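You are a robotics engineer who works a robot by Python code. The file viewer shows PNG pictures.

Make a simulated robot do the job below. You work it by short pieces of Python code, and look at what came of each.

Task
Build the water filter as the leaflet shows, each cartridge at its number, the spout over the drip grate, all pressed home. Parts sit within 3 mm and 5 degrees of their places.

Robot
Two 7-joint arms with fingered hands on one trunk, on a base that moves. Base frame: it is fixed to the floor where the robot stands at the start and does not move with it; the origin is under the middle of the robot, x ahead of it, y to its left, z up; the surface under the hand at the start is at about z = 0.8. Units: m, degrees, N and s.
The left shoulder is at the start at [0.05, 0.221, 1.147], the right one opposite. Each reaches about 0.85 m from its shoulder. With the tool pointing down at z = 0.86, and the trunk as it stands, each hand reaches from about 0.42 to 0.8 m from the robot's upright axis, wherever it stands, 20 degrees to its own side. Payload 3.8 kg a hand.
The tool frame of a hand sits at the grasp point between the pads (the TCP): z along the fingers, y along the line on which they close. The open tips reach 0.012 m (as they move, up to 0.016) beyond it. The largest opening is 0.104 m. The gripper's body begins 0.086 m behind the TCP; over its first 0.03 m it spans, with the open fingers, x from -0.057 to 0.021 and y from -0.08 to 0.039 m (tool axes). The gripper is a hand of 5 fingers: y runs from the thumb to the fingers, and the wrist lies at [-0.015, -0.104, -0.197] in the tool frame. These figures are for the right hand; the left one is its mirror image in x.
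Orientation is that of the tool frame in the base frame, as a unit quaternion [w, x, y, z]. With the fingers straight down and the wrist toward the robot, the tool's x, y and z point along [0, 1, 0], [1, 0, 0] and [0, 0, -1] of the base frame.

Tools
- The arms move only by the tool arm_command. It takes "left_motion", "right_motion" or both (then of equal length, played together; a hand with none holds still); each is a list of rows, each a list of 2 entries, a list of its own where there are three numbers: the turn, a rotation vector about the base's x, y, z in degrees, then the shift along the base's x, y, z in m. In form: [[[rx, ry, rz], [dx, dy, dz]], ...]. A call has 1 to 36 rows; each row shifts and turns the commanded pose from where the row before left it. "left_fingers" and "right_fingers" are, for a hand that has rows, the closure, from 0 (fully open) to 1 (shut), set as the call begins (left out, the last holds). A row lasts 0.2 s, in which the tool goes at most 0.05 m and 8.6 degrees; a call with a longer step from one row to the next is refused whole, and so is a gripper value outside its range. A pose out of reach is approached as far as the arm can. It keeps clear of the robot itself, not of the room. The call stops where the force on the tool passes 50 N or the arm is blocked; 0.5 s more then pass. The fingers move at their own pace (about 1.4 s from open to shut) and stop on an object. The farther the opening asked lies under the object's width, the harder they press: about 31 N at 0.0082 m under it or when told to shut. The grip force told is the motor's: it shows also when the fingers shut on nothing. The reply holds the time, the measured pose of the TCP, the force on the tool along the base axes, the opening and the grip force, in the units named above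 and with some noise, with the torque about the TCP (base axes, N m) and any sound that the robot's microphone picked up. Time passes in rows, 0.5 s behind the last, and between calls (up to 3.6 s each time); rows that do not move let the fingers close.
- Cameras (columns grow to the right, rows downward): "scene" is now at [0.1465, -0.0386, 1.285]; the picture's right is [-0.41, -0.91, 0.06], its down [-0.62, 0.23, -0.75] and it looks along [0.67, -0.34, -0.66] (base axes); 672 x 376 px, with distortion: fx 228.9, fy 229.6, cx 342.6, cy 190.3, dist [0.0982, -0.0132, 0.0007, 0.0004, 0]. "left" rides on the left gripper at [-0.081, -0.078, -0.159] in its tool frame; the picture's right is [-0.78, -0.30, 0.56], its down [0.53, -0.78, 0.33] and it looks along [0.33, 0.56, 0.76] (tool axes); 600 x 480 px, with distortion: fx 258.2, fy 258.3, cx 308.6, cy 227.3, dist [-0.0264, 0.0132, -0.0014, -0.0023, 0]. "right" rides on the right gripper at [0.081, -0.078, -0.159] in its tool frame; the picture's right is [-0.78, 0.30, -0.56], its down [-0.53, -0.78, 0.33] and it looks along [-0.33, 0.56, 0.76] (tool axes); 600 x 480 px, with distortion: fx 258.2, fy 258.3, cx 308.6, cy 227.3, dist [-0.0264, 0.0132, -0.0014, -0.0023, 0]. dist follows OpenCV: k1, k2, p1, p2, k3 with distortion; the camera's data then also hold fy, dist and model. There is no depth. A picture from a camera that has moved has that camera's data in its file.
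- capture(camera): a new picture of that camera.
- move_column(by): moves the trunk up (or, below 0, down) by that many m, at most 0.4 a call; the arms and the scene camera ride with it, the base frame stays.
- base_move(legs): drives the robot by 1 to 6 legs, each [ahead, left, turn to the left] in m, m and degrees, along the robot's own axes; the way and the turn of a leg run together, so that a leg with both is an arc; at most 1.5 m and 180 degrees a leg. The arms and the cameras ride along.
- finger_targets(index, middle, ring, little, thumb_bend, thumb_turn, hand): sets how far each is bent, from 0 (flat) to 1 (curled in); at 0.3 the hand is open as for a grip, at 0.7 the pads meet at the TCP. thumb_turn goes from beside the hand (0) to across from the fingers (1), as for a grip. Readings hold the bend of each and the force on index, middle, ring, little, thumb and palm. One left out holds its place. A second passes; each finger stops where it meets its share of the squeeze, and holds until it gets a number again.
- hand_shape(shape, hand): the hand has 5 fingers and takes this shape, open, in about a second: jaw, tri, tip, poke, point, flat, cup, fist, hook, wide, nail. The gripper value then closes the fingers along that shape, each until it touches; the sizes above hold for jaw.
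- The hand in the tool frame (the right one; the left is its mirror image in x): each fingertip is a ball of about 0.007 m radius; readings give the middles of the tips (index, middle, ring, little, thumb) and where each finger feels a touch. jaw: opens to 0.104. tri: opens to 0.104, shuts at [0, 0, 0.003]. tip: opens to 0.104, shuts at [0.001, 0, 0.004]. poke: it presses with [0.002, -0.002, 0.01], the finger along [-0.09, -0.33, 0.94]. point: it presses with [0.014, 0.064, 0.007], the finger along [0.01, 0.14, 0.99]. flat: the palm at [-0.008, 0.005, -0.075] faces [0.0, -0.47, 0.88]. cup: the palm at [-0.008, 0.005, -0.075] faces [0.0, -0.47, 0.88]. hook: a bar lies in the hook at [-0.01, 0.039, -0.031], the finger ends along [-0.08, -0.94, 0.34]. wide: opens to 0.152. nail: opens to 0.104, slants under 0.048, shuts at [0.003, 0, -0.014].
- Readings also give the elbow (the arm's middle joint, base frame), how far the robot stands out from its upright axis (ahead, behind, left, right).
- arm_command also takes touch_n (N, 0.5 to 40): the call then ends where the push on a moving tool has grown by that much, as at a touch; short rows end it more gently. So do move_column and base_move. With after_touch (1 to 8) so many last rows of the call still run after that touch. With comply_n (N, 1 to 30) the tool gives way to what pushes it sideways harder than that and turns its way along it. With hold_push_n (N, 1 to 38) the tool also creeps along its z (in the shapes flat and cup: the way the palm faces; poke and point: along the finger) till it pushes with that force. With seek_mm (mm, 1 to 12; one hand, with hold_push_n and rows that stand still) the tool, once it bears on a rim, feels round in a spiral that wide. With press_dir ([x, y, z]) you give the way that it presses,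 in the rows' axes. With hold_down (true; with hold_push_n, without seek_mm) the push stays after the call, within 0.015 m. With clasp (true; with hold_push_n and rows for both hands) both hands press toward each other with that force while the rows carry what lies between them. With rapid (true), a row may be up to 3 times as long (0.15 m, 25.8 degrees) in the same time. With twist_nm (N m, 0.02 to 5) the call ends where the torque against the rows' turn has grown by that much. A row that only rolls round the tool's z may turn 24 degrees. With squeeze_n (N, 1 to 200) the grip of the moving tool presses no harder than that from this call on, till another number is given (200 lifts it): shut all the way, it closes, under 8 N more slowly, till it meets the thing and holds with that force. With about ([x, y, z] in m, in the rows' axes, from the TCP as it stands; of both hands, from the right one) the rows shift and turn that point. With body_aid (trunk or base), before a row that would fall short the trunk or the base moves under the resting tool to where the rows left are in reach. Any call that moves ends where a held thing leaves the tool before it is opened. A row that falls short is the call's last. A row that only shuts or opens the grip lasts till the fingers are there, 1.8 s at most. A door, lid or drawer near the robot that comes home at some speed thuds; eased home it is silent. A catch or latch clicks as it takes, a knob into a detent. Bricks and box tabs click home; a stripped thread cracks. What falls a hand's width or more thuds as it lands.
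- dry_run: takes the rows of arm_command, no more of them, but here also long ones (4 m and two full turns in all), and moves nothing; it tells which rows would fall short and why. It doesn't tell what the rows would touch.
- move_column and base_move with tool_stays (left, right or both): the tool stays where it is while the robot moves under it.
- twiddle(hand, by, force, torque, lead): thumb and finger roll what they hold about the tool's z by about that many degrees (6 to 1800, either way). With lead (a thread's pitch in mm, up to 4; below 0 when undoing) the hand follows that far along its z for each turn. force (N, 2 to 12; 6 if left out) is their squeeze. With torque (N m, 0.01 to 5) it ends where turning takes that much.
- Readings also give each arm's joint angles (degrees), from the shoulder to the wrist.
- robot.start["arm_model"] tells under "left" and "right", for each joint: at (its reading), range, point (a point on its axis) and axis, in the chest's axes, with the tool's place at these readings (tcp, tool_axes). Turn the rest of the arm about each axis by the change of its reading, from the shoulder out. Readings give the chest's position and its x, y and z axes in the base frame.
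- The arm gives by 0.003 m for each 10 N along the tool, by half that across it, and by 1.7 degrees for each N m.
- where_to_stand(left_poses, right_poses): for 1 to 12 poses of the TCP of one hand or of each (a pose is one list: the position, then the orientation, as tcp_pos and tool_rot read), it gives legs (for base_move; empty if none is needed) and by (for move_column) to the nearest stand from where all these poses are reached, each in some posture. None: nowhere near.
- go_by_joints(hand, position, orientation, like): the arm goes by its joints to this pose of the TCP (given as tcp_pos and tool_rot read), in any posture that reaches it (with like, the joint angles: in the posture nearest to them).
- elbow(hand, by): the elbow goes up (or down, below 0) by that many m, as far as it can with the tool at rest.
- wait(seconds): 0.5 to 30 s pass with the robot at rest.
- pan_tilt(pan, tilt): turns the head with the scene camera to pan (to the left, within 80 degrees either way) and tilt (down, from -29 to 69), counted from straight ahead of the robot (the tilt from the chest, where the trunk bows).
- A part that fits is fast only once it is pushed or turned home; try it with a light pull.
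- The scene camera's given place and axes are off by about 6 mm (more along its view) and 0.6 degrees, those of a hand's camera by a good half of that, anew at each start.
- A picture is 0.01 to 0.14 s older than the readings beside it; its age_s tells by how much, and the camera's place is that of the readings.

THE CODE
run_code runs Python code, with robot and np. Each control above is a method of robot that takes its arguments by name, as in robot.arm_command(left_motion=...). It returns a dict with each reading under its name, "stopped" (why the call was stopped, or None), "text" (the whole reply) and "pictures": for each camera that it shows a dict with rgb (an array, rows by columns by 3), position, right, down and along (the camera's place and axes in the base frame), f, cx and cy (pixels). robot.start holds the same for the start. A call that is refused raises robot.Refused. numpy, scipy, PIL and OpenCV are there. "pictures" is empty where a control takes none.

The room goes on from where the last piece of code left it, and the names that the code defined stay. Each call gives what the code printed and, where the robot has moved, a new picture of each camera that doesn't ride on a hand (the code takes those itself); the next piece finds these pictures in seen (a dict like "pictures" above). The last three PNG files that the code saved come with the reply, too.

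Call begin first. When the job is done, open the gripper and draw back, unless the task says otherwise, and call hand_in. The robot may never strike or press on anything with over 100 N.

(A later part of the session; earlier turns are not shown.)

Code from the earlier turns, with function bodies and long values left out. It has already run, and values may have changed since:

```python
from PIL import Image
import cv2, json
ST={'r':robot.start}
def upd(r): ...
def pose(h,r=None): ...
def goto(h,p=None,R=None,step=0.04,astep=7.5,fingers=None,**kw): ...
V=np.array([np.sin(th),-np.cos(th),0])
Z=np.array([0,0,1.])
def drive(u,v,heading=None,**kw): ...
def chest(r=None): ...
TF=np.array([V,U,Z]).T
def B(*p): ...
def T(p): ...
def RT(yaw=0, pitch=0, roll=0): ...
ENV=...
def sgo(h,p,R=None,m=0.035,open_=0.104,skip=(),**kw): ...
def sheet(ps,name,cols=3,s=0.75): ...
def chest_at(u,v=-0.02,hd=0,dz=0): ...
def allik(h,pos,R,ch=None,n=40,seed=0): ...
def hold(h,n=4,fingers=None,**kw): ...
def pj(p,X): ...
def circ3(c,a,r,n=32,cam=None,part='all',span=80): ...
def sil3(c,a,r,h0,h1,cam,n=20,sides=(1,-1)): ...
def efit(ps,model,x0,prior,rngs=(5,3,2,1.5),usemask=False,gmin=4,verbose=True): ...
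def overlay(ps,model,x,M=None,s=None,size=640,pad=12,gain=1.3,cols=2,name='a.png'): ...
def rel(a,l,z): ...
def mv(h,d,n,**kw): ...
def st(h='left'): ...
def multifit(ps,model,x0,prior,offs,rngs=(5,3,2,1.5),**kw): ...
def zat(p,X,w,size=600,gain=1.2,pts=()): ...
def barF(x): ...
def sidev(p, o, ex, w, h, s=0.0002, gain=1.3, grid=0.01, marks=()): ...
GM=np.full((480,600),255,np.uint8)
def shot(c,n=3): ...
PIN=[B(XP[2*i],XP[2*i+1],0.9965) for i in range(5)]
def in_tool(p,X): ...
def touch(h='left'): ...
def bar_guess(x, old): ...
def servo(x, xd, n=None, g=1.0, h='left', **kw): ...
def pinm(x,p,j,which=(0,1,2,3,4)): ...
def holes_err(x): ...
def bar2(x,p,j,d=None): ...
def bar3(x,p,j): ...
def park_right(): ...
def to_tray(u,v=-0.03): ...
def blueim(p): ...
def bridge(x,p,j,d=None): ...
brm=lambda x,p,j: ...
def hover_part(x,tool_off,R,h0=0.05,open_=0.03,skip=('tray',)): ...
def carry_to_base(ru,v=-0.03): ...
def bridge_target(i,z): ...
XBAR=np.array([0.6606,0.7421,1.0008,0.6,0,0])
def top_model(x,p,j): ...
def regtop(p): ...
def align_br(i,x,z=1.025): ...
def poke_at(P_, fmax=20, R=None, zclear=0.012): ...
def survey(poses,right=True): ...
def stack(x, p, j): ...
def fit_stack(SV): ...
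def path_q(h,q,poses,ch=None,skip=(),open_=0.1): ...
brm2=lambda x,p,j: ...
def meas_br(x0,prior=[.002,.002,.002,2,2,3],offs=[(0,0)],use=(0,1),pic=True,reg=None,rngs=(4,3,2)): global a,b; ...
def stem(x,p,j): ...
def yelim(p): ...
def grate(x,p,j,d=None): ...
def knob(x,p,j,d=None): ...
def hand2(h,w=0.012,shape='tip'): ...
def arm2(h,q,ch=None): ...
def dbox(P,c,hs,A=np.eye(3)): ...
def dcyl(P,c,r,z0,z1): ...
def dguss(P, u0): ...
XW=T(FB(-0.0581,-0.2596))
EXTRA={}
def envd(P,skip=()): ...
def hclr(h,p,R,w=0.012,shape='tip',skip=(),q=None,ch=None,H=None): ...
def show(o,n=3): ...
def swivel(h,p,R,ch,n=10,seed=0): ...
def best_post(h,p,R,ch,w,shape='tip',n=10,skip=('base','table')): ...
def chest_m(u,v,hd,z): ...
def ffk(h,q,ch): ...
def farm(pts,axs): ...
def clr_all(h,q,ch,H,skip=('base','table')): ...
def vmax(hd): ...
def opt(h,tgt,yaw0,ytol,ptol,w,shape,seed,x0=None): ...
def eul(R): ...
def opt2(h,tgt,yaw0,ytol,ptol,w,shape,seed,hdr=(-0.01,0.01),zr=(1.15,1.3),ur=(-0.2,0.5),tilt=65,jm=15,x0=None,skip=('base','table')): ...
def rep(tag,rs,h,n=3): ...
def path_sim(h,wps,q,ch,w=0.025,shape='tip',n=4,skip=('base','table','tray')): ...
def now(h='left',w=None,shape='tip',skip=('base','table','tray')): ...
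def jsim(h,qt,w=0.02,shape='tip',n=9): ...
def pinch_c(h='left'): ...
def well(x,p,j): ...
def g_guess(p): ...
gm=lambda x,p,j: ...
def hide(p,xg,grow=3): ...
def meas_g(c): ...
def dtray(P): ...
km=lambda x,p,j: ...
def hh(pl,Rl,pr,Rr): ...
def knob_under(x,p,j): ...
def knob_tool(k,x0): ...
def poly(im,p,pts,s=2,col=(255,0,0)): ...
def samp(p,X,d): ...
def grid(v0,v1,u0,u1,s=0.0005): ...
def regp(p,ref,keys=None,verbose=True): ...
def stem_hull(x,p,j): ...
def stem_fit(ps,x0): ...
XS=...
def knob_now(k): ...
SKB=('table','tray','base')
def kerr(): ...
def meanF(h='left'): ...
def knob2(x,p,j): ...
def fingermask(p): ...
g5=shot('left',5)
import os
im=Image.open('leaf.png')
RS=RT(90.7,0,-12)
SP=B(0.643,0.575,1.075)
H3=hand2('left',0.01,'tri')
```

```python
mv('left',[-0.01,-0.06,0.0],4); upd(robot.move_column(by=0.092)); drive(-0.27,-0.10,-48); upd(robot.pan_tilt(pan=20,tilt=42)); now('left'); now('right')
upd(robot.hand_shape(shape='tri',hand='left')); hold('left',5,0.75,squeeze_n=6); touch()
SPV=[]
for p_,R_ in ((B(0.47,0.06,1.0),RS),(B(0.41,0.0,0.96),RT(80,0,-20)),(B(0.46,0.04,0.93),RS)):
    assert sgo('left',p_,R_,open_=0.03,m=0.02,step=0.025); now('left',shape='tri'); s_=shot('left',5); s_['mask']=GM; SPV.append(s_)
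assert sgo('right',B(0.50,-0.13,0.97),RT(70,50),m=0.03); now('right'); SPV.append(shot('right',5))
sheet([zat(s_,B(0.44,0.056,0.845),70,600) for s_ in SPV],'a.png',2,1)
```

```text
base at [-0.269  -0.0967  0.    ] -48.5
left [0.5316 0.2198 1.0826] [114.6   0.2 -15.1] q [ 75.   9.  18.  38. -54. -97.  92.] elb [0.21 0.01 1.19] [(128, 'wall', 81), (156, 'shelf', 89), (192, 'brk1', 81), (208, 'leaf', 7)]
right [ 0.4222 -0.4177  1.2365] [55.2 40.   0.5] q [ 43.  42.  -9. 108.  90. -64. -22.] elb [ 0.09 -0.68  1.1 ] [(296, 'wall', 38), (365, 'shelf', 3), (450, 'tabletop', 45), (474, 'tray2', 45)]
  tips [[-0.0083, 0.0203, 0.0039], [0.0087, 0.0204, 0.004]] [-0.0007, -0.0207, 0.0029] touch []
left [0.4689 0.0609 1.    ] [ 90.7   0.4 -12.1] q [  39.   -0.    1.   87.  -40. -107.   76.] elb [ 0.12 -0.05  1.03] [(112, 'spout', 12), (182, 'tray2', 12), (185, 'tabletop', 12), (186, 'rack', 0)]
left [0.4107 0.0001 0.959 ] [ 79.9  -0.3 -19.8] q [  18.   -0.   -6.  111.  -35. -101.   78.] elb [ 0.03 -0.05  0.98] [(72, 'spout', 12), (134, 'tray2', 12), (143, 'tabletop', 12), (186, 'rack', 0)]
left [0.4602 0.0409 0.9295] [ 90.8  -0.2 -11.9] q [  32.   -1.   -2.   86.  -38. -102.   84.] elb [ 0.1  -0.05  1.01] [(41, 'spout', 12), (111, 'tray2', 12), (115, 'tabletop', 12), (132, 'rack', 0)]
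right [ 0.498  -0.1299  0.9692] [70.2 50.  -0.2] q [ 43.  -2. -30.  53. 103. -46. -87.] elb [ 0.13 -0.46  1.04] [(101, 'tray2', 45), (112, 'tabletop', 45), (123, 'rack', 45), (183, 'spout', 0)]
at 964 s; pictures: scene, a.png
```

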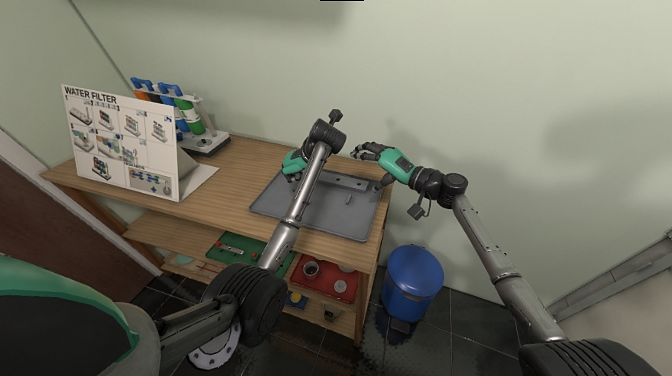

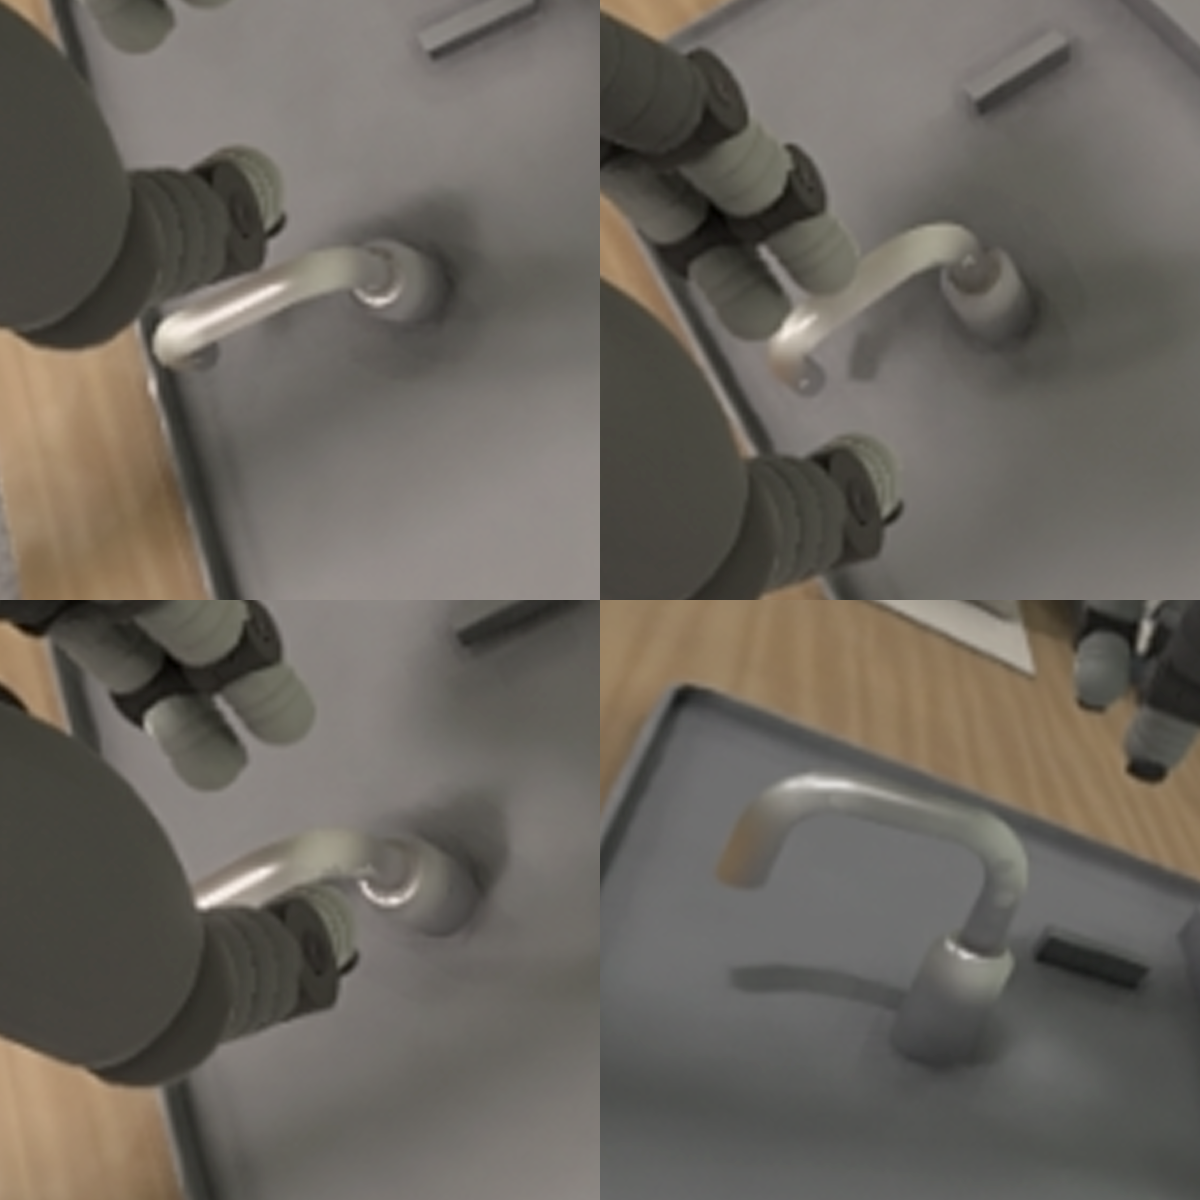

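```python
def sp_line(d,n=(4,6,8,6,4)):
    rs,hs,rt,Hh,L,r1,r2,zm=d; P=[]; Tg=[]
    for z in np.linspace(hs+0.004,Hh-r1,n[0],endpoint=False): P.append((0,0,z)); Tg.append((0,0,1))
    for a in np.linspace(0,np.pi/2,n[1],endpoint=False): P.append((-r1+r1*np.cos(a),0,Hh-r1+r1*np.sin(a))); Tg.append((-np.sin(a),0,np.cos(a)))
    for s in np.linspace(r1,L-r2,n[2],endpoint=False): P.append((-s,0,Hh)); Tg.append((-1,0,0))
    for a in np.linspace(0,np.pi/2,n[3],endpoint=False): P.append((-L+r2-r2*np.sin(a),0,Hh-r2+r2*np.cos(a))); Tg.append((-np.cos(a),0,-np.sin(a)))
    for z in np.linspace(Hh-r2,zm+0.002,n[4]): P.append((-L,0,z)); Tg.append((0,0,-1))
    return np.array(P,float),np.array(Tg,float)
def spout(x,p,j,d=None):
    d=x[6:14] if d is None else d; F,Rb=barF(x); o=F(0,0); n=Rb[:,2]; P,Tg=sp_line(d); P=o+P@Rb.T; Tg=Tg@Rb.T
    N=np.cross(Tg,p['position']-P); N/=np.linalg.norm(N,axis=1)[:,None]
    below=(p['position']-o)@n<0
    return [(P+N*d[2],Tg),(P-N*d[2],Tg),circ3(o,n,d[0],12,p,'far' if below else 'near',75)]+sil3(o,n,d[0],0.003,d[1]-0.003,p,8)
Image.fromarray(sidev(SPV[3],B(0.385,0.056,0.795),V,0.10,0.095,s=0.00013)).save('b.png')
x0=np.array([0.466,0.056,0.8043,0,0,0, 0.0105,0.032,0.0055,0.067,0.059,0.016,0.016,0.038])
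xs,M=multifit(SPV,spout,x0,[.003,.003,.0004,4,.1,.1,.0007,.002,.0007,.003,.002,.003,.003,.003],[(0,0),(.002,0),(-.002,0),(0,.002),(0,-.002)],rngs=(5,3,2,1.5),usemask=True,gmin=3)
overlay(SPV,spout,xs,M,size=600);
```

```text
score 125 of 336 x [ 0.4661  0.0553  0.8039  0.5721  0.0209 -0.0705  0.0099  0.032   0.0051  0.0672  0.0625  0.0237  0.0117  0.038 ]
at 964 s; pictures: b.png, a.png
```

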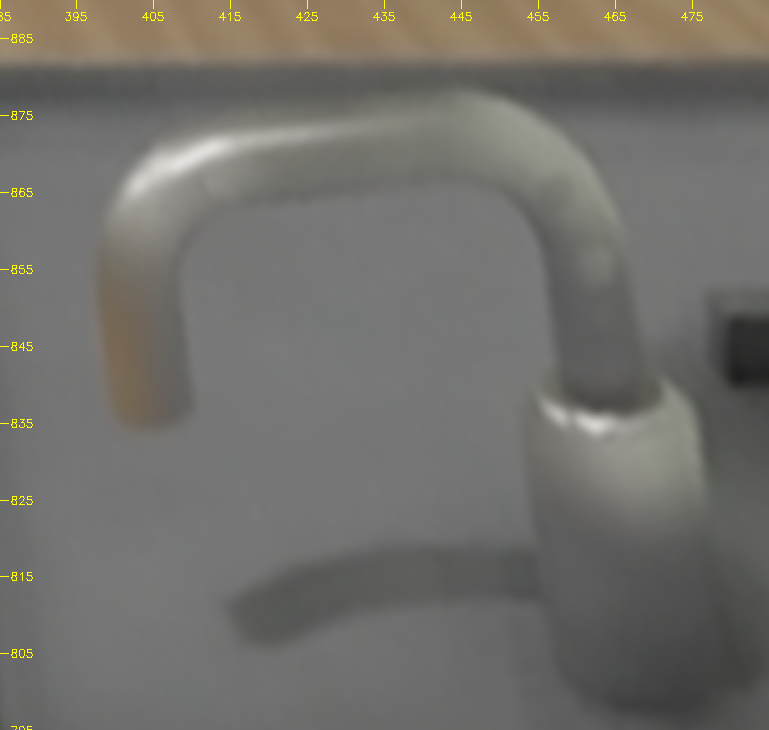

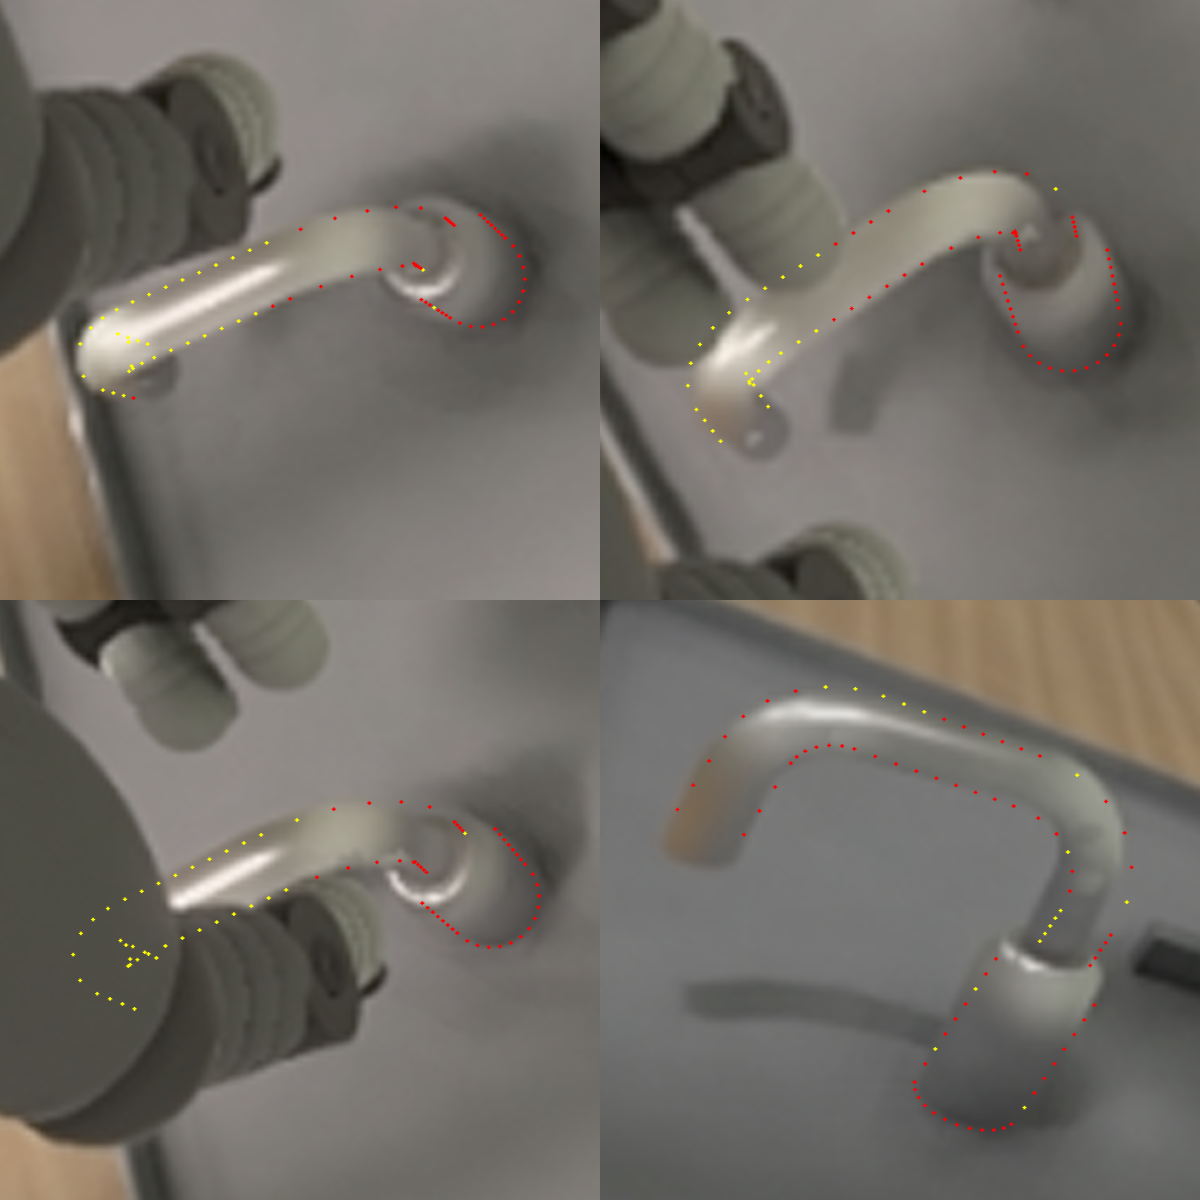

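```python
def bright_mask(p,tool_geom=None): return GM
GM3=GM.copy()
x0=np.array([0.4672,0.056,0.805,0,0,-5.5, 0.0108,0.032,0.0053,0.069,0.060,0.017,0.012,0.036])
for s_ in SPV[:3]:
    m=np.ones((480,600),np.uint8); P,r=hand2('left',0.027,'tri'); t,R=s_['tool']; X=t+P[:81]@R.T; uv=pj(s_,X); D=np.linalg.norm(X-s_['position'],axis=1)
    for q_,rr_,dd_ in zip(uv,r,D):
        if np.abs(q_).max()<1500: cv2.circle(m,(int(q_[0]),int(q_[1])),int(258*rr_/dd_*1.05+1),0,-1)
    s_['mask']=m
def spout_o(x,p,j):
    xx=np.array(x[:14]); xx[:3]+=x[14+3*j:17+3*j]; return spout(xx,p,j)
xs,M=efit(SPV,spout_o,np.r_[x0,np.zeros(12)],[.002,.002,.0006,3,3,2,.0005,.002,.0005,.002,.002,.002,.002,.003]+[0.0006]*12,rngs=(3,2,1.5,1.5),usemask=True,gmin=3)
overlay(SPV,spout_o,xs,M,size=600);
```

```text
n 260 med px 0.26 x [ 0.467   0.0562  0.8048  0.7301  1.0053 -6.9567  0.0107  0.032   0.0053  0.07    0.0581  0.0172  0.013   0.036  -0.001   0.0007  0.0002  0.0006
 -0.     -0.0001  0.0002 -0.0003 -0.      0.0002 -0.0004 -0.0002] sd [0.0003 0.0004 0.0005 0.2439 0.2365 0.2164 0.0001 0.002  0.0001 0.0004 0.0002 0.0006 0.0007 0.003  0.0004 0.0004 0.0006 0.0003 0.0004 0.0005 0.0004
 0.0004 0.0006 0.0003 0.0005 0.0004]
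at 964 s; pictures: a.png
```

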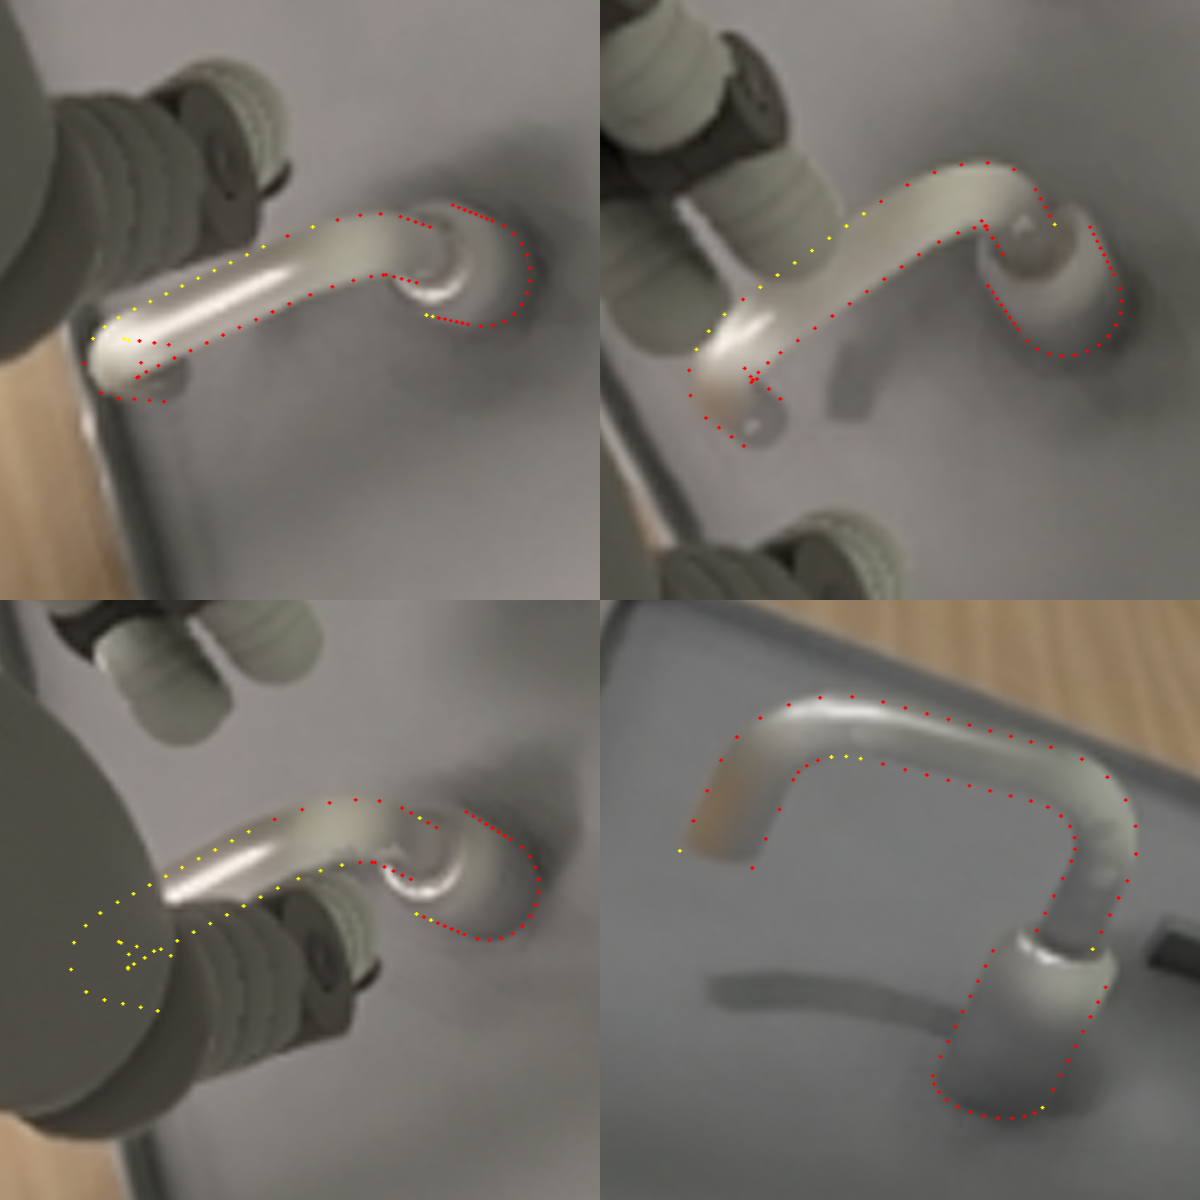

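```python
XSP=xs[:6].copy(); SD=xs[6:14].copy(); SD[7]=0.039; sm=lambda x,p,j:spout(x,p,j,SD)
def hmask(p,w,shape='tri',h='left'):
    m=np.ones((480,600),np.uint8); P,r=hand2(h,w,shape); t,R=p['tool']; X=t+P[:81]@R.T; uv=pj(p,X); D=np.linalg.norm(X-p['position'],axis=1)
    for q_,rr_,dd_ in zip(uv,r,D):
        if np.abs(q_).max()<1500: cv2.circle(m,(int(q_[0]),int(q_[1])),int(258*rr_/dd_*1.05+1),0,-1)
    return m
F,Rb=barF(XSP); GP=F(-0.029,0,SD[3]); RP=Rb@TF.T@RT(90,0,-5); pc=np.array([0.0,-0.0012,0.0032]); tg=GP-RP@pc; print(T(GP),eul(RP))
goto('left',tg+Z*0.025,RP,step=0.012,touch_n=3); st()
goto('left',tg,RP,step=0.004,touch_n=2.5); st(); touch()
s1=shot('left',5); s1['mask']=hmask(s1,0.027); s2=shot('right',5)
x,M=efit([s1],sm,XSP,[.002,.002,.0004,.5,.3,.3],rngs=(3,2,1.5),usemask=True,gmin=3)
print('grip point in tool',(pose('left')[1].T@(GP-pose('left')[0])).round(4),'camera',in_tool(s1,barF(x)[0](-0.029,0,SD[3])).round(4))
sheet(overlay([s1],sm,x,M,size=600,name=None)+[zat(s2,GP,50,600,pts=[GP])],'a.png',2,1)
```

```text
[0.4298 0.0546 0.8707] [ 90.5   1.  -12. ]
t 966.7 T [0.4275 0.0544 0.8991] rot [ -8.5 -10.4  90.4] F [0.8 0.  0.8] M [0.   0.05 0.02] w 0.0249 gf 0.1 [0.0, 0.0, 0.1, 0.0, 0.0, 0.0] 
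t 968.5 T [0.4301 0.0558 0.8745] rot [ -8.5 -10.3  90.4] F [-0.1 -0.  -0.1] M [ 0.01 -0.01 -0.02] w 0.0249 gf 0.3 [0.0, 0.0, 0.0, 0.0, 0.0, 0.0] 
  tips [[-0.0083, 0.0203, 0.0039], [0.0087, 0.0204, 0.004]] [-0.0007, -0.0207, 0.0029] touch []
n 69 med px 0.31 x [ 0.4676  0.0563  0.8051  0.3189  1.0364 -7.0712] sd [0.0001 0.0003 0.0004 0.2802 0.2093 0.2167]
grip point in tool [ 0.0011 -0.0013  0.0036] camera [-0.0003 -0.0006  0.0033]
at 968 s; pictures: scene, a.png
```

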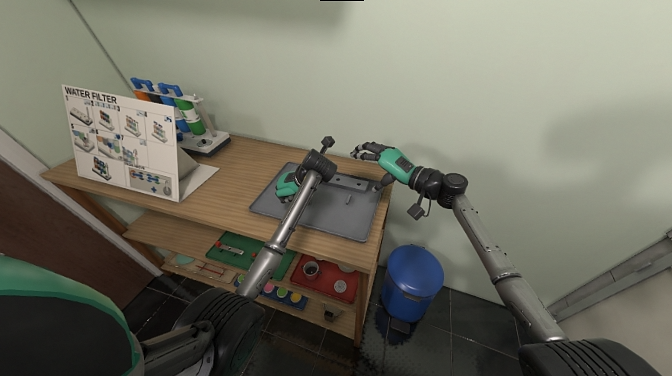

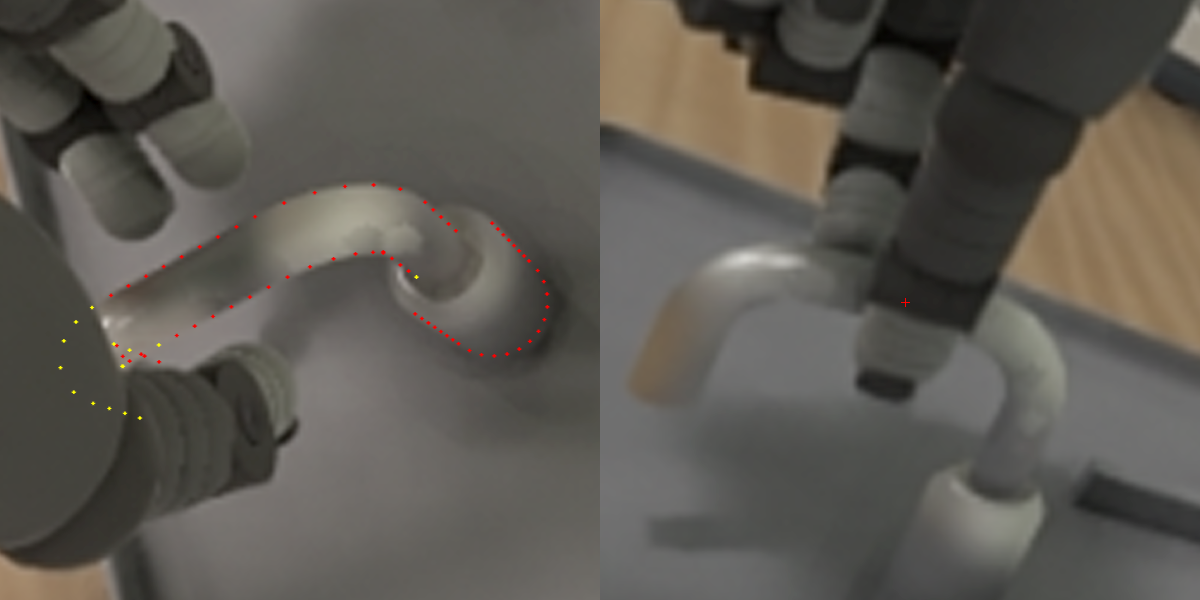

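```python
hold('left',10,1.0,squeeze_n=5); st(); touch()
hold('left',3,1.0,squeeze_n=14); st(); touch()
s1=shot('left',5); s1['mask']=hmask(s1,0.008); s2=shot('right',5); s2['mask']=None
def lmask(p,w=0.008,shape='tri'):
    m=np.ones((480,600),np.uint8); P,r=hand2('left',w,shape); t,R=pose('left'); X=t+P[:81]@R.T; uv=pj(p,X); D=np.linalg.norm(X-p['position'],axis=1)
    for q_,rr_,dd_ in zip(uv,r,D):
        if np.abs(q_).max()<1500: cv2.circle(m,(int(q_[0]),int(q_[1])),int(258*rr_/dd_*1.05+1),0,-1)
    return m
s2['mask']=lmask(s2)
def sp_o(x,p,j):
    xx=np.array(x[:6]); 
    if j: xx[:3]+=x[3+3*j:6+3*j]
    return spout(xx,p,j,SD)
def fit_sp(ps,x0,pr=(.002,.002,.001,3,3,3),off=0.0008):
    x,M=efit(ps,sp_o,np.r_[x0[:6],np.zeros(3*(len(ps)-1))],list(pr)+[off]*(3*(len(ps)-1)),rngs=(3,2,1.5,1.5),usemask=True,gmin=3); overlay(ps,sp_o,x,M,size=600); return x[:6]
xsp=fit_sp([s1,s2],XSP); PSP=pose('left')
```

```text
t 971.2 T [0.4301 0.0561 0.875 ] rot [ -8.5 -10.4  90.4] F [0.7 0.  0. ] M [-0.02 -0.02  0.03] w 0.0039 gf 5.2 [3.5, 2.1, 0.0, 0.0, 5.5, 0.0] 
  tips [[-0.0091, 0.0096, 0.0047], [0.0086, 0.0099, 0.0044]] [-0.0002, -0.0133, 0.0033] touch ['left_touch: [[-0.0085, 0.0028, 0.0058], [0.0093, 0.0036, 0.0031], -, -, [0.0002, -0.0071, 0.0043]]']
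t 972.0 T [0.4302 0.056  0.8746] rot [ -8.5 -10.4  90.4] F [0.4 1.3 0.3] M [ 0.04 -0.01  0.01] w 0.0049 gf 14.3 [8.2, 5.8, 0.0, 0.0, 13.8, 0.0] 
  tips [[-0.0081, 0.0077, 0.0038], [0.009, 0.0087, 0.0038]] [-0.0001, -0.0125, 0.0034] touch ['left_touch: [[-0.007, 0.0037, 0.0038], [0.009, 0.0046, 0.004], -, -, [0.0003, -0.0064, 0.0039]]']
n 117 med px 0.25 x [ 0.468   0.0553  0.8048 -1.475   1.5041 -7.302  -0.0007 -0.0008 -0.0002] sd [0.0001 0.0003 0.0007 0.467  0.2936 0.211  0.0002 0.0005 0.0006]
at 972 s; pictures: scene, a.png
```

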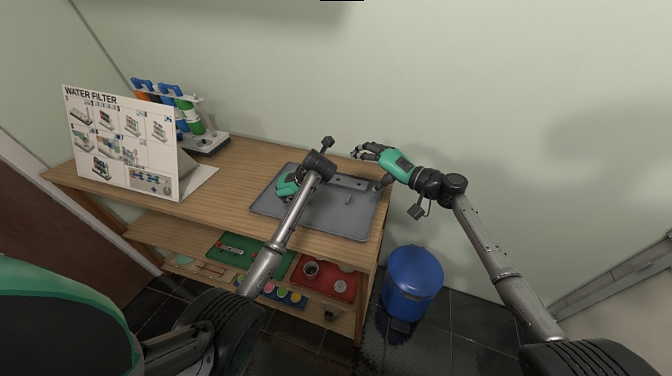

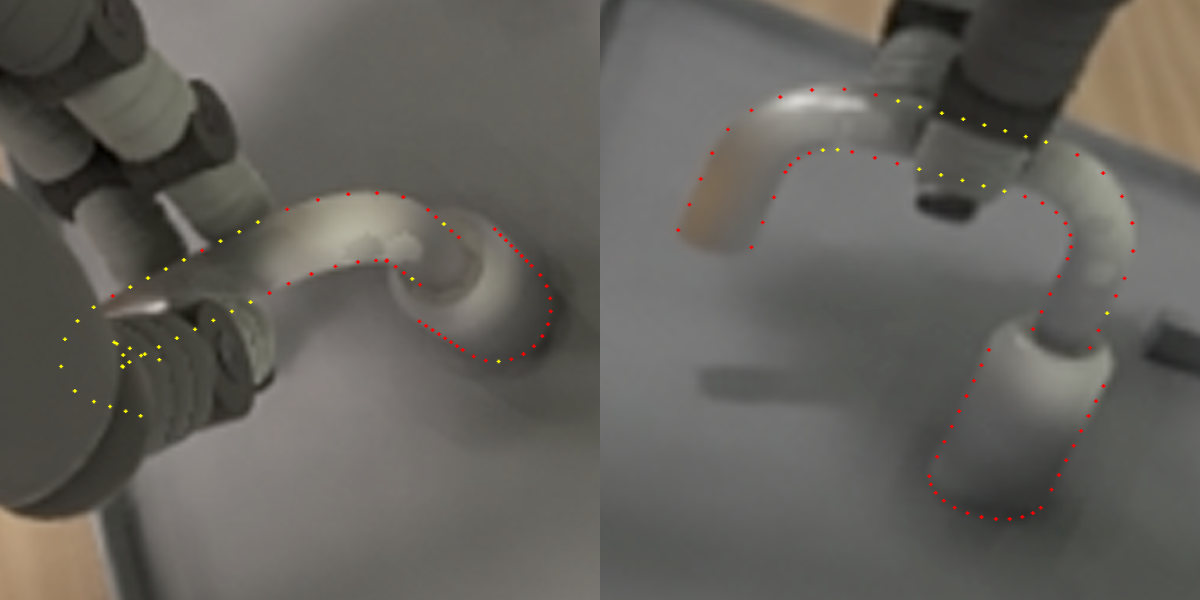

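```python
xd=xsp.copy(); xd[5]+=3.5; xd[2]+=0.0015
r=servo(xsp,xd,n=4,touch_n=4); st()
r=mv('left',[0,0,0.012],6,touch_n=5); st()
if not r['stopped']: r=mv('left',[0,0,0.03],8,touch_n=5); st(); touch()
s1=shot('left',5); s1['mask']=hmask(s1,0.008); s2=shot('right',5); s2['mask']=lmask(s2)
xg_=bar_guess(xsp,PSP); print(xg_.round(4)); xsp=fit_sp([s1,s2],xg_); PSP=pose('left')
```

```text
t 973.3 T [0.4327 0.054  0.8781] rot [-6.2 -7.5 90.6] F [-0.2 -0.5 -0.3] M [0.01 0.   0.02] w 0.0048 gf 14.0 [8.1, 5.9, 0.1, 0.0, 13.8, 0.0] 
t 974.9 T [0.4338 0.0551 0.89  ] rot [-6.3 -7.6 90.7] F [ 0.4 -0.1 -0.4] M [-0.01 -0.01  0.  ] w 0.0048 gf 13.8 [7.7, 6.1, 0.1, 0.0, 13.8, 0.1] 
t 977.0 T [0.4337 0.0559 0.9214] rot [-5.6 -7.8 90.6] F [-0.   0.7 -0.6] M [ 0.01 -0.02 -0.03] w 0.0048 gf 13.9 [7.7, 6.1, 0.0, 0.0, 14.0, 0.0] 
  tips [[-0.0081, 0.0077, 0.0038], [0.009, 0.0087, 0.0038]] [0.0011, -0.0117, 0.0035] touch ['left_touch: [[-0.0072, 0.0039, 0.0038], [0.0088, 0.0054, 0.0035], -, -, [-0.0006, -0.0069, 0.0042]]']
[ 0.4671  0.0554  0.8495 -1.4787  1.5882 -3.7989]
n 116 med px 0.21 x [ 0.4654  0.0546  0.8493 -0.4502  1.0113 -2.9465 -0.0001  0.0005 -0.0004] sd [0.0001 0.0002 0.0006 0.6517 0.2636 0.2094 0.0002 0.0005 0.0006]
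at 977 s; pictures: scene, a.png
```

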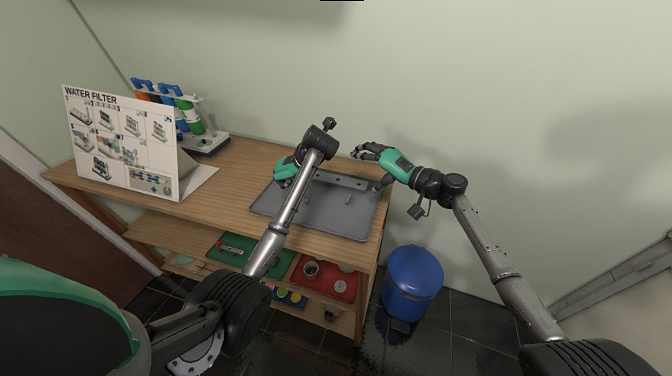

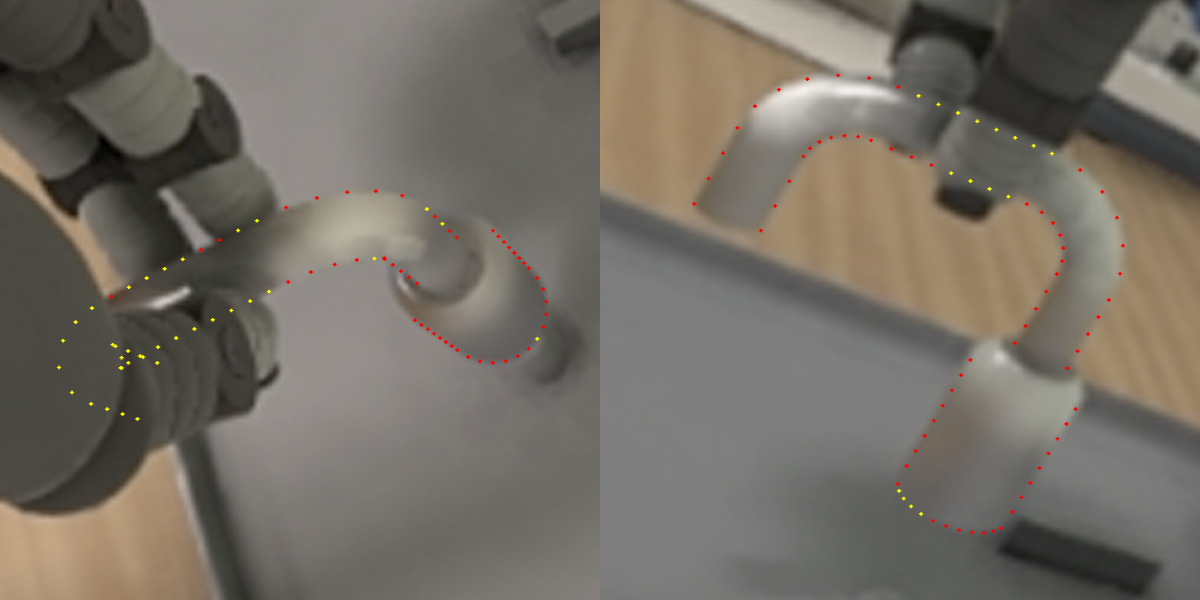

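```python
EXTRA.pop('spout',None); ENV.pop('spout',None); ENV.pop('knob',None); ENV.pop('grate',None)
xd=np.array([0.47,0.02,1.0,0.69,0,0]); servo(xsp,xd); st(); now('left',shape='tri')
s1=shot('left',5); s1['mask']=hmask(s1,0.008); s2=shot('right',5); s2['mask']=lmask(s2)
xg_=bar_guess(xsp,PSP); print(xg_.round(4)); xsp=fit_sp([s1,s2],xg_); PSP=pose('left')
print('hand-hand',hh(*pose('left'),*pose('right')))
```

```text
t 979.6 T [0.4417 0.0212 1.0727] rot [-3.9 -4.5 91.7] F [-1.1 -0.3 -0.7] M [ 0.   -0.01 -0.01] w 0.0048 gf 14.2 [7.6, 6.1, 0.0, 0.1, 13.8, 0.0] 
left [0.4417 0.0212 1.0727] [91.8  0.3 -5.4] q [  48.  -13.    6.   89.  -60. -115.   62.] elb [ 0.15 -0.11  1.07] [(196, 'shelf', 82), (217, 'wall', 82), (237, 'tabletop', 109), (252, 'tray2', 12)]
[ 0.4695  0.0189  0.9989  0.449  -0.1209  0.2151]
n 111 med px 0.22 x [ 0.4699  0.0194  0.9985 -0.718   0.1381  0.8927 -0.0011  0.0007 -0.0001] sd [0.0001 0.0002 0.0006 0.5577 0.213  0.2063 0.0002 0.0006 0.0006]
hand-hand 0.10602785722437572
at 980 s; pictures: scene, a.png
```

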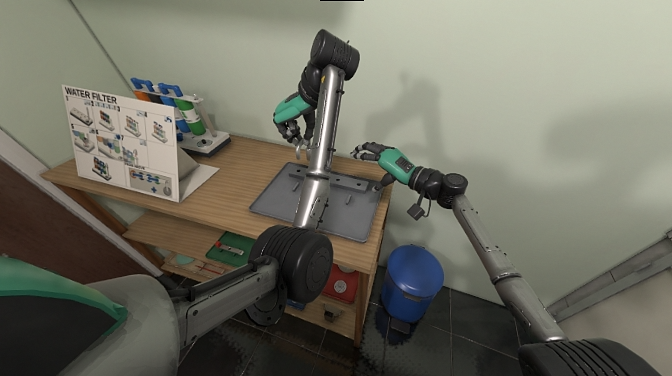

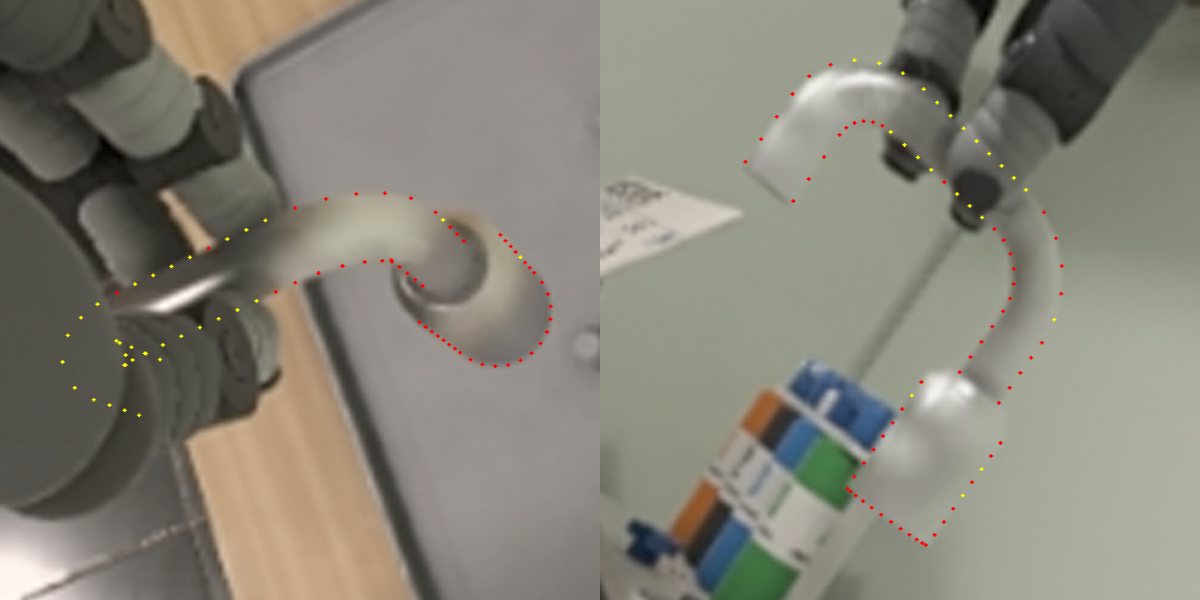

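```python
assert sgo('right',B(0.50,-0.13,0.93),RT(66,58),m=0.03)
xd=np.array([0.575,0.06,1.07,0.69,0,0]); servo(xsp,xd); st(); now('left',shape='tri')
s1=shot('left',5); s1['mask']=hmask(s1,0.008); s2=shot('right',5); s2['mask']=lmask(s2)
xg_=bar_guess(xsp,PSP); print(xg_.round(4)); xsp=fit_sp([s1,s2],xg_); PSP=pose('left')
```

```text
t 982.8 T [0.546  0.061  1.1433] rot [-4.9 -5.1 93.5] F [ 0.1 -0.1  0.3] M [ 0.01 -0.01  0.  ] w 0.0042 gf 13.9 [6.9, 6.4, 0.1, 0.0, 13.4, 0.0] 
left [0.546  0.061  1.1433] [93.7 -0.  -6.3] q [  77.   -1.    3.   46.  -43. -110.   77.] elb [ 0.22 -0.05  1.2 ] [(87, 'shelf', 90), (113, 'wall', 82), (133, 'brk1', 82), (307, 'rack', 12)]
[ 0.5755  0.0598  1.0696  1.1178 -0.1332 -0.0831]
n 102 med px 0.26 x [ 0.5751  0.0599  1.0703 -0.7261  1.1747 -0.1099 -0.0004  0.0008  0.0005] sd [0.0001 0.0002 0.0006 0.4303 0.2231 0.2539 0.0004 0.0006 0.0006]
at 983 s; pictures: scene, a.png
```

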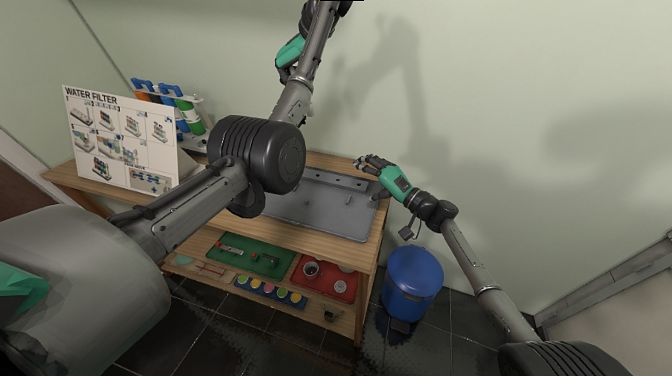

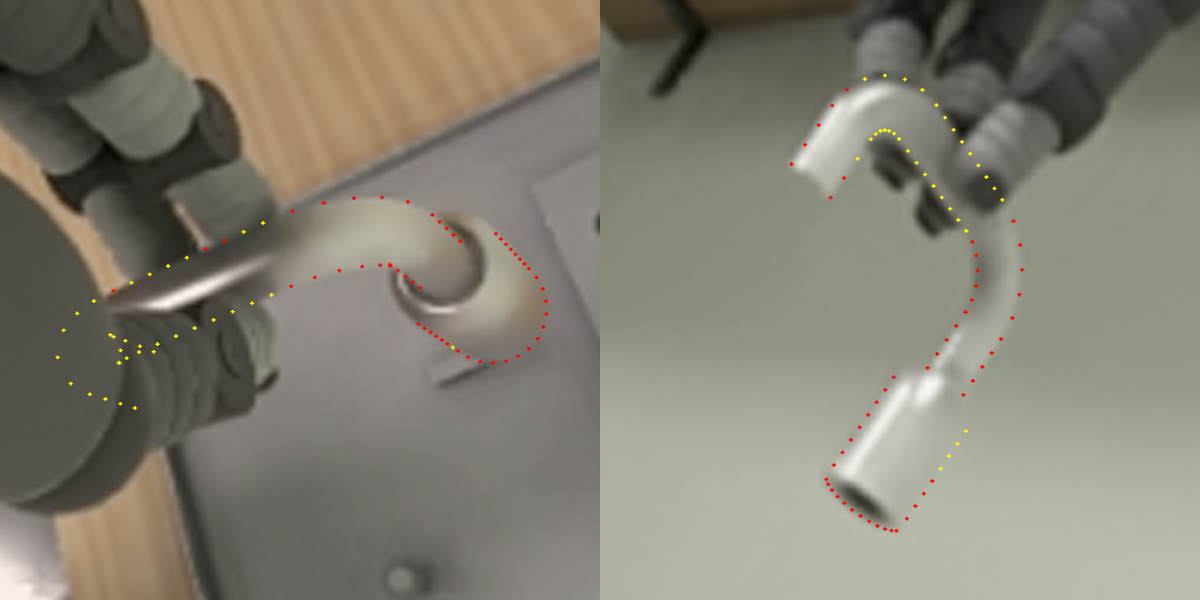

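```python
touch()
assert sgo('right',rel(0.54,-0.04,1.04),RT(60,45),m=0.03)
ch=chest_at(0.2,-0.03); 
for h,H_ in (('left',hand2('left',0.008,'tri')),('right',hand2('right',0.104,'tri'))):
    for u_ in (-0.1,0.05,0.2):
        p,R,D=clr_all(h,np.array(ST['r'][h+'_joint angles']),chest_at(u_,-0.035),H_,()); print(h,u_,T(p).round(3),show(sorted([(v.min(),k,int(v.argmin())) for k,v in D.items()])))
drive(0.19,-0.035,-48); now('left',shape='tri'); now('right',shape='tri'); st(); touch()
upd(robot.pan_tilt(pan=30,tilt=22))
s1=shot('left',5); sheet([s1],'a.png',1,1.5)
```

```text
tips [[-0.0081, 0.0077, 0.0038], [0.0091, 0.0089, 0.004]] [0.0011, -0.0117, 0.0035] touch ['left_touch: [[-0.0079, 0.0029, 0.0041], [0.0089, 0.0041, 0.0034], -, -, [0.0011, -0.007, 0.0045]]']
left -0.1 [0.604 0.236 1.144] [(55, 'wall', 82), (86, 'shelf', 90), (118, 'brk1', 82)]
left 0.05 [0.604 0.386 1.144] [(55, 'wall', 82), (86, 'shelf', 90), (133, 'leaf', 15)]
left 0.2 [0.604 0.536 1.144] [(55, 'wall', 82), (86, 'shelf', 90), (121, 'leaf', 12)]
right -0.1 [ 0.504 -0.136  1.041] [(176, 'tray', 46), (176, 'tray2', 46), (187, 'tabletop', 46)]
right 0.05 [0.504 0.014 1.041] [(176, 'tray', 46), (181, 'rack', 46), (183, 'tray2', 46)]
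right 0.2 [0.504 0.164 1.041] [(176, 'tray', 46), (181, 'rack', 46), (183, 'tray2', 46)]
base at [ 0.1912 -0.041   0.    ] -47.5
left [0.602  0.5275 1.1436] [94.1 -0.2 -6.4] q [  77.   -1.    3.   46.  -43. -110.   77.] elb [0.28 0.41 1.2 ] [(56, 'wall', 82), (87, 'shelf', 90), (120, 'leaf', 12), (125, 'riser', 0)]
right [0.5028 0.1552 1.0388] [60.8 44.9  0.2] q [ 35.  42. -38.  99. 107. -31. -55.] elb [ 0.13 -0.21  1.06] [(180, 'rack', 46), (182, 'tray2', 46), (185, 'tabletop', 46), (214, 'wall', 39)]
t 987.7 T [0.602  0.5275 1.1436] rot [-5.  -5.1 94. ] F [-0.4  0.1 -0.9] M [0.01 0.02 0.03] w 0.004 gf 14.2 [7.1, 6.8, 0.1, 0.0, 14.1, 0.0] 
  tips [[-0.0099, 0.0076, 0.0037], [0.0091, 0.0089, 0.004]] [-0.0002, -0.0122, 0.0024] touch ['left_touch: [[-0.0085, 0.0034, 0.0045], [0.0088, 0.0048, 0.0037], -, -, [-0.0001, -0.0067, 0.0045]]']
at 989 s; pictures: scene, a.png
```

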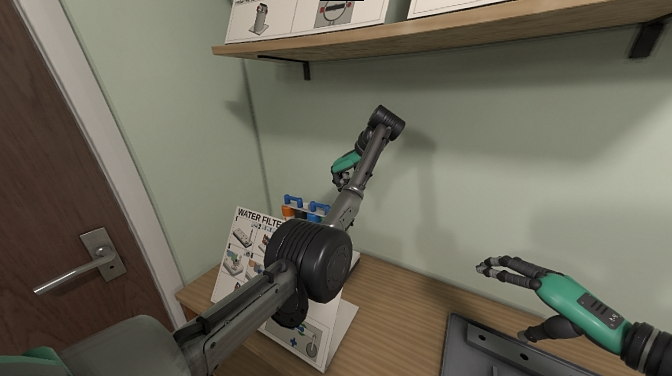

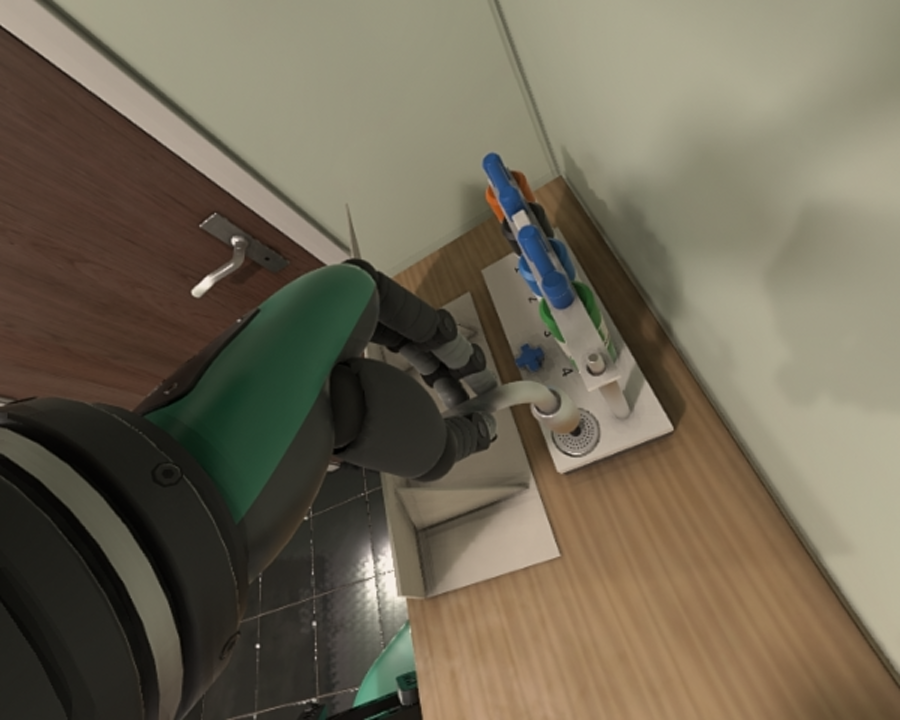

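```python
drive(0.23,-0.03,-48); now('left',shape='tri')
for p_,R_ in ((B(0.64,0.35,1.04),RT(62,50)),(B(0.62,0.33,1.04),RT(60,50)),(B(0.60,0.31,1.04),RT(60,50))):
    if sgo('right',p_,R_,m=0.04): break
now('right',shape='tri')
s1=shot('left',5); s1['mask']=hmask(s1,0.008); s2=shot('right',5); s2['mask']=lmask(s2)
xg_=bar_guess(xsp,PSP); print(xg_.round(4)); xsp=fit_sp([s1,s2],xg_); PSP=pose('left')
print(T(PIN[4]) if np.abs(np.array(PIN[4])[:2]-[0.66,0.57]).max()>0.1 else PIN[4]); print(XBAR)
```

```text
base at [ 0.2353 -0.027   0.    ] -48.2
left [0.6154 0.5597 1.1441] [93.8  0.  -6.4] q [  77.   -1.    3.   46.  -43. -110.   77.] elb [0.29 0.45 1.2 ] [(44, 'wall', 82), (87, 'shelf', 90), (117, 'riser', 0), (119, 'br2', 0)]
right [0.6397 0.3517 1.0397] [62.1 49.8  0. ] q [ 56.   0. -36.  46. 109. -38. -81.] elb [0.25 0.03 1.09] [(79, 'wall', 39), (166, 'leaf', 3), (178, 'riser', 0), (178, 'bar', 0)]
[ 0.6454  0.5601  1.0708 -0.6204  1.1177 -0.2662]
n 112 med px 0.17 x [ 0.6471  0.5612  1.0702  1.4611  1.3771 -0.549  -0.0006  0.0012 -0.0006] sd [0.0001 0.0002 0.0006 0.4549 0.2039 0.2029 0.0003 0.0006 0.0006]
[0.6629 0.576  0.9965]
[0.6606 0.7421 1.0008 0.6    0.     0.    ]
at 992 s; pictures: scene, a.png
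```

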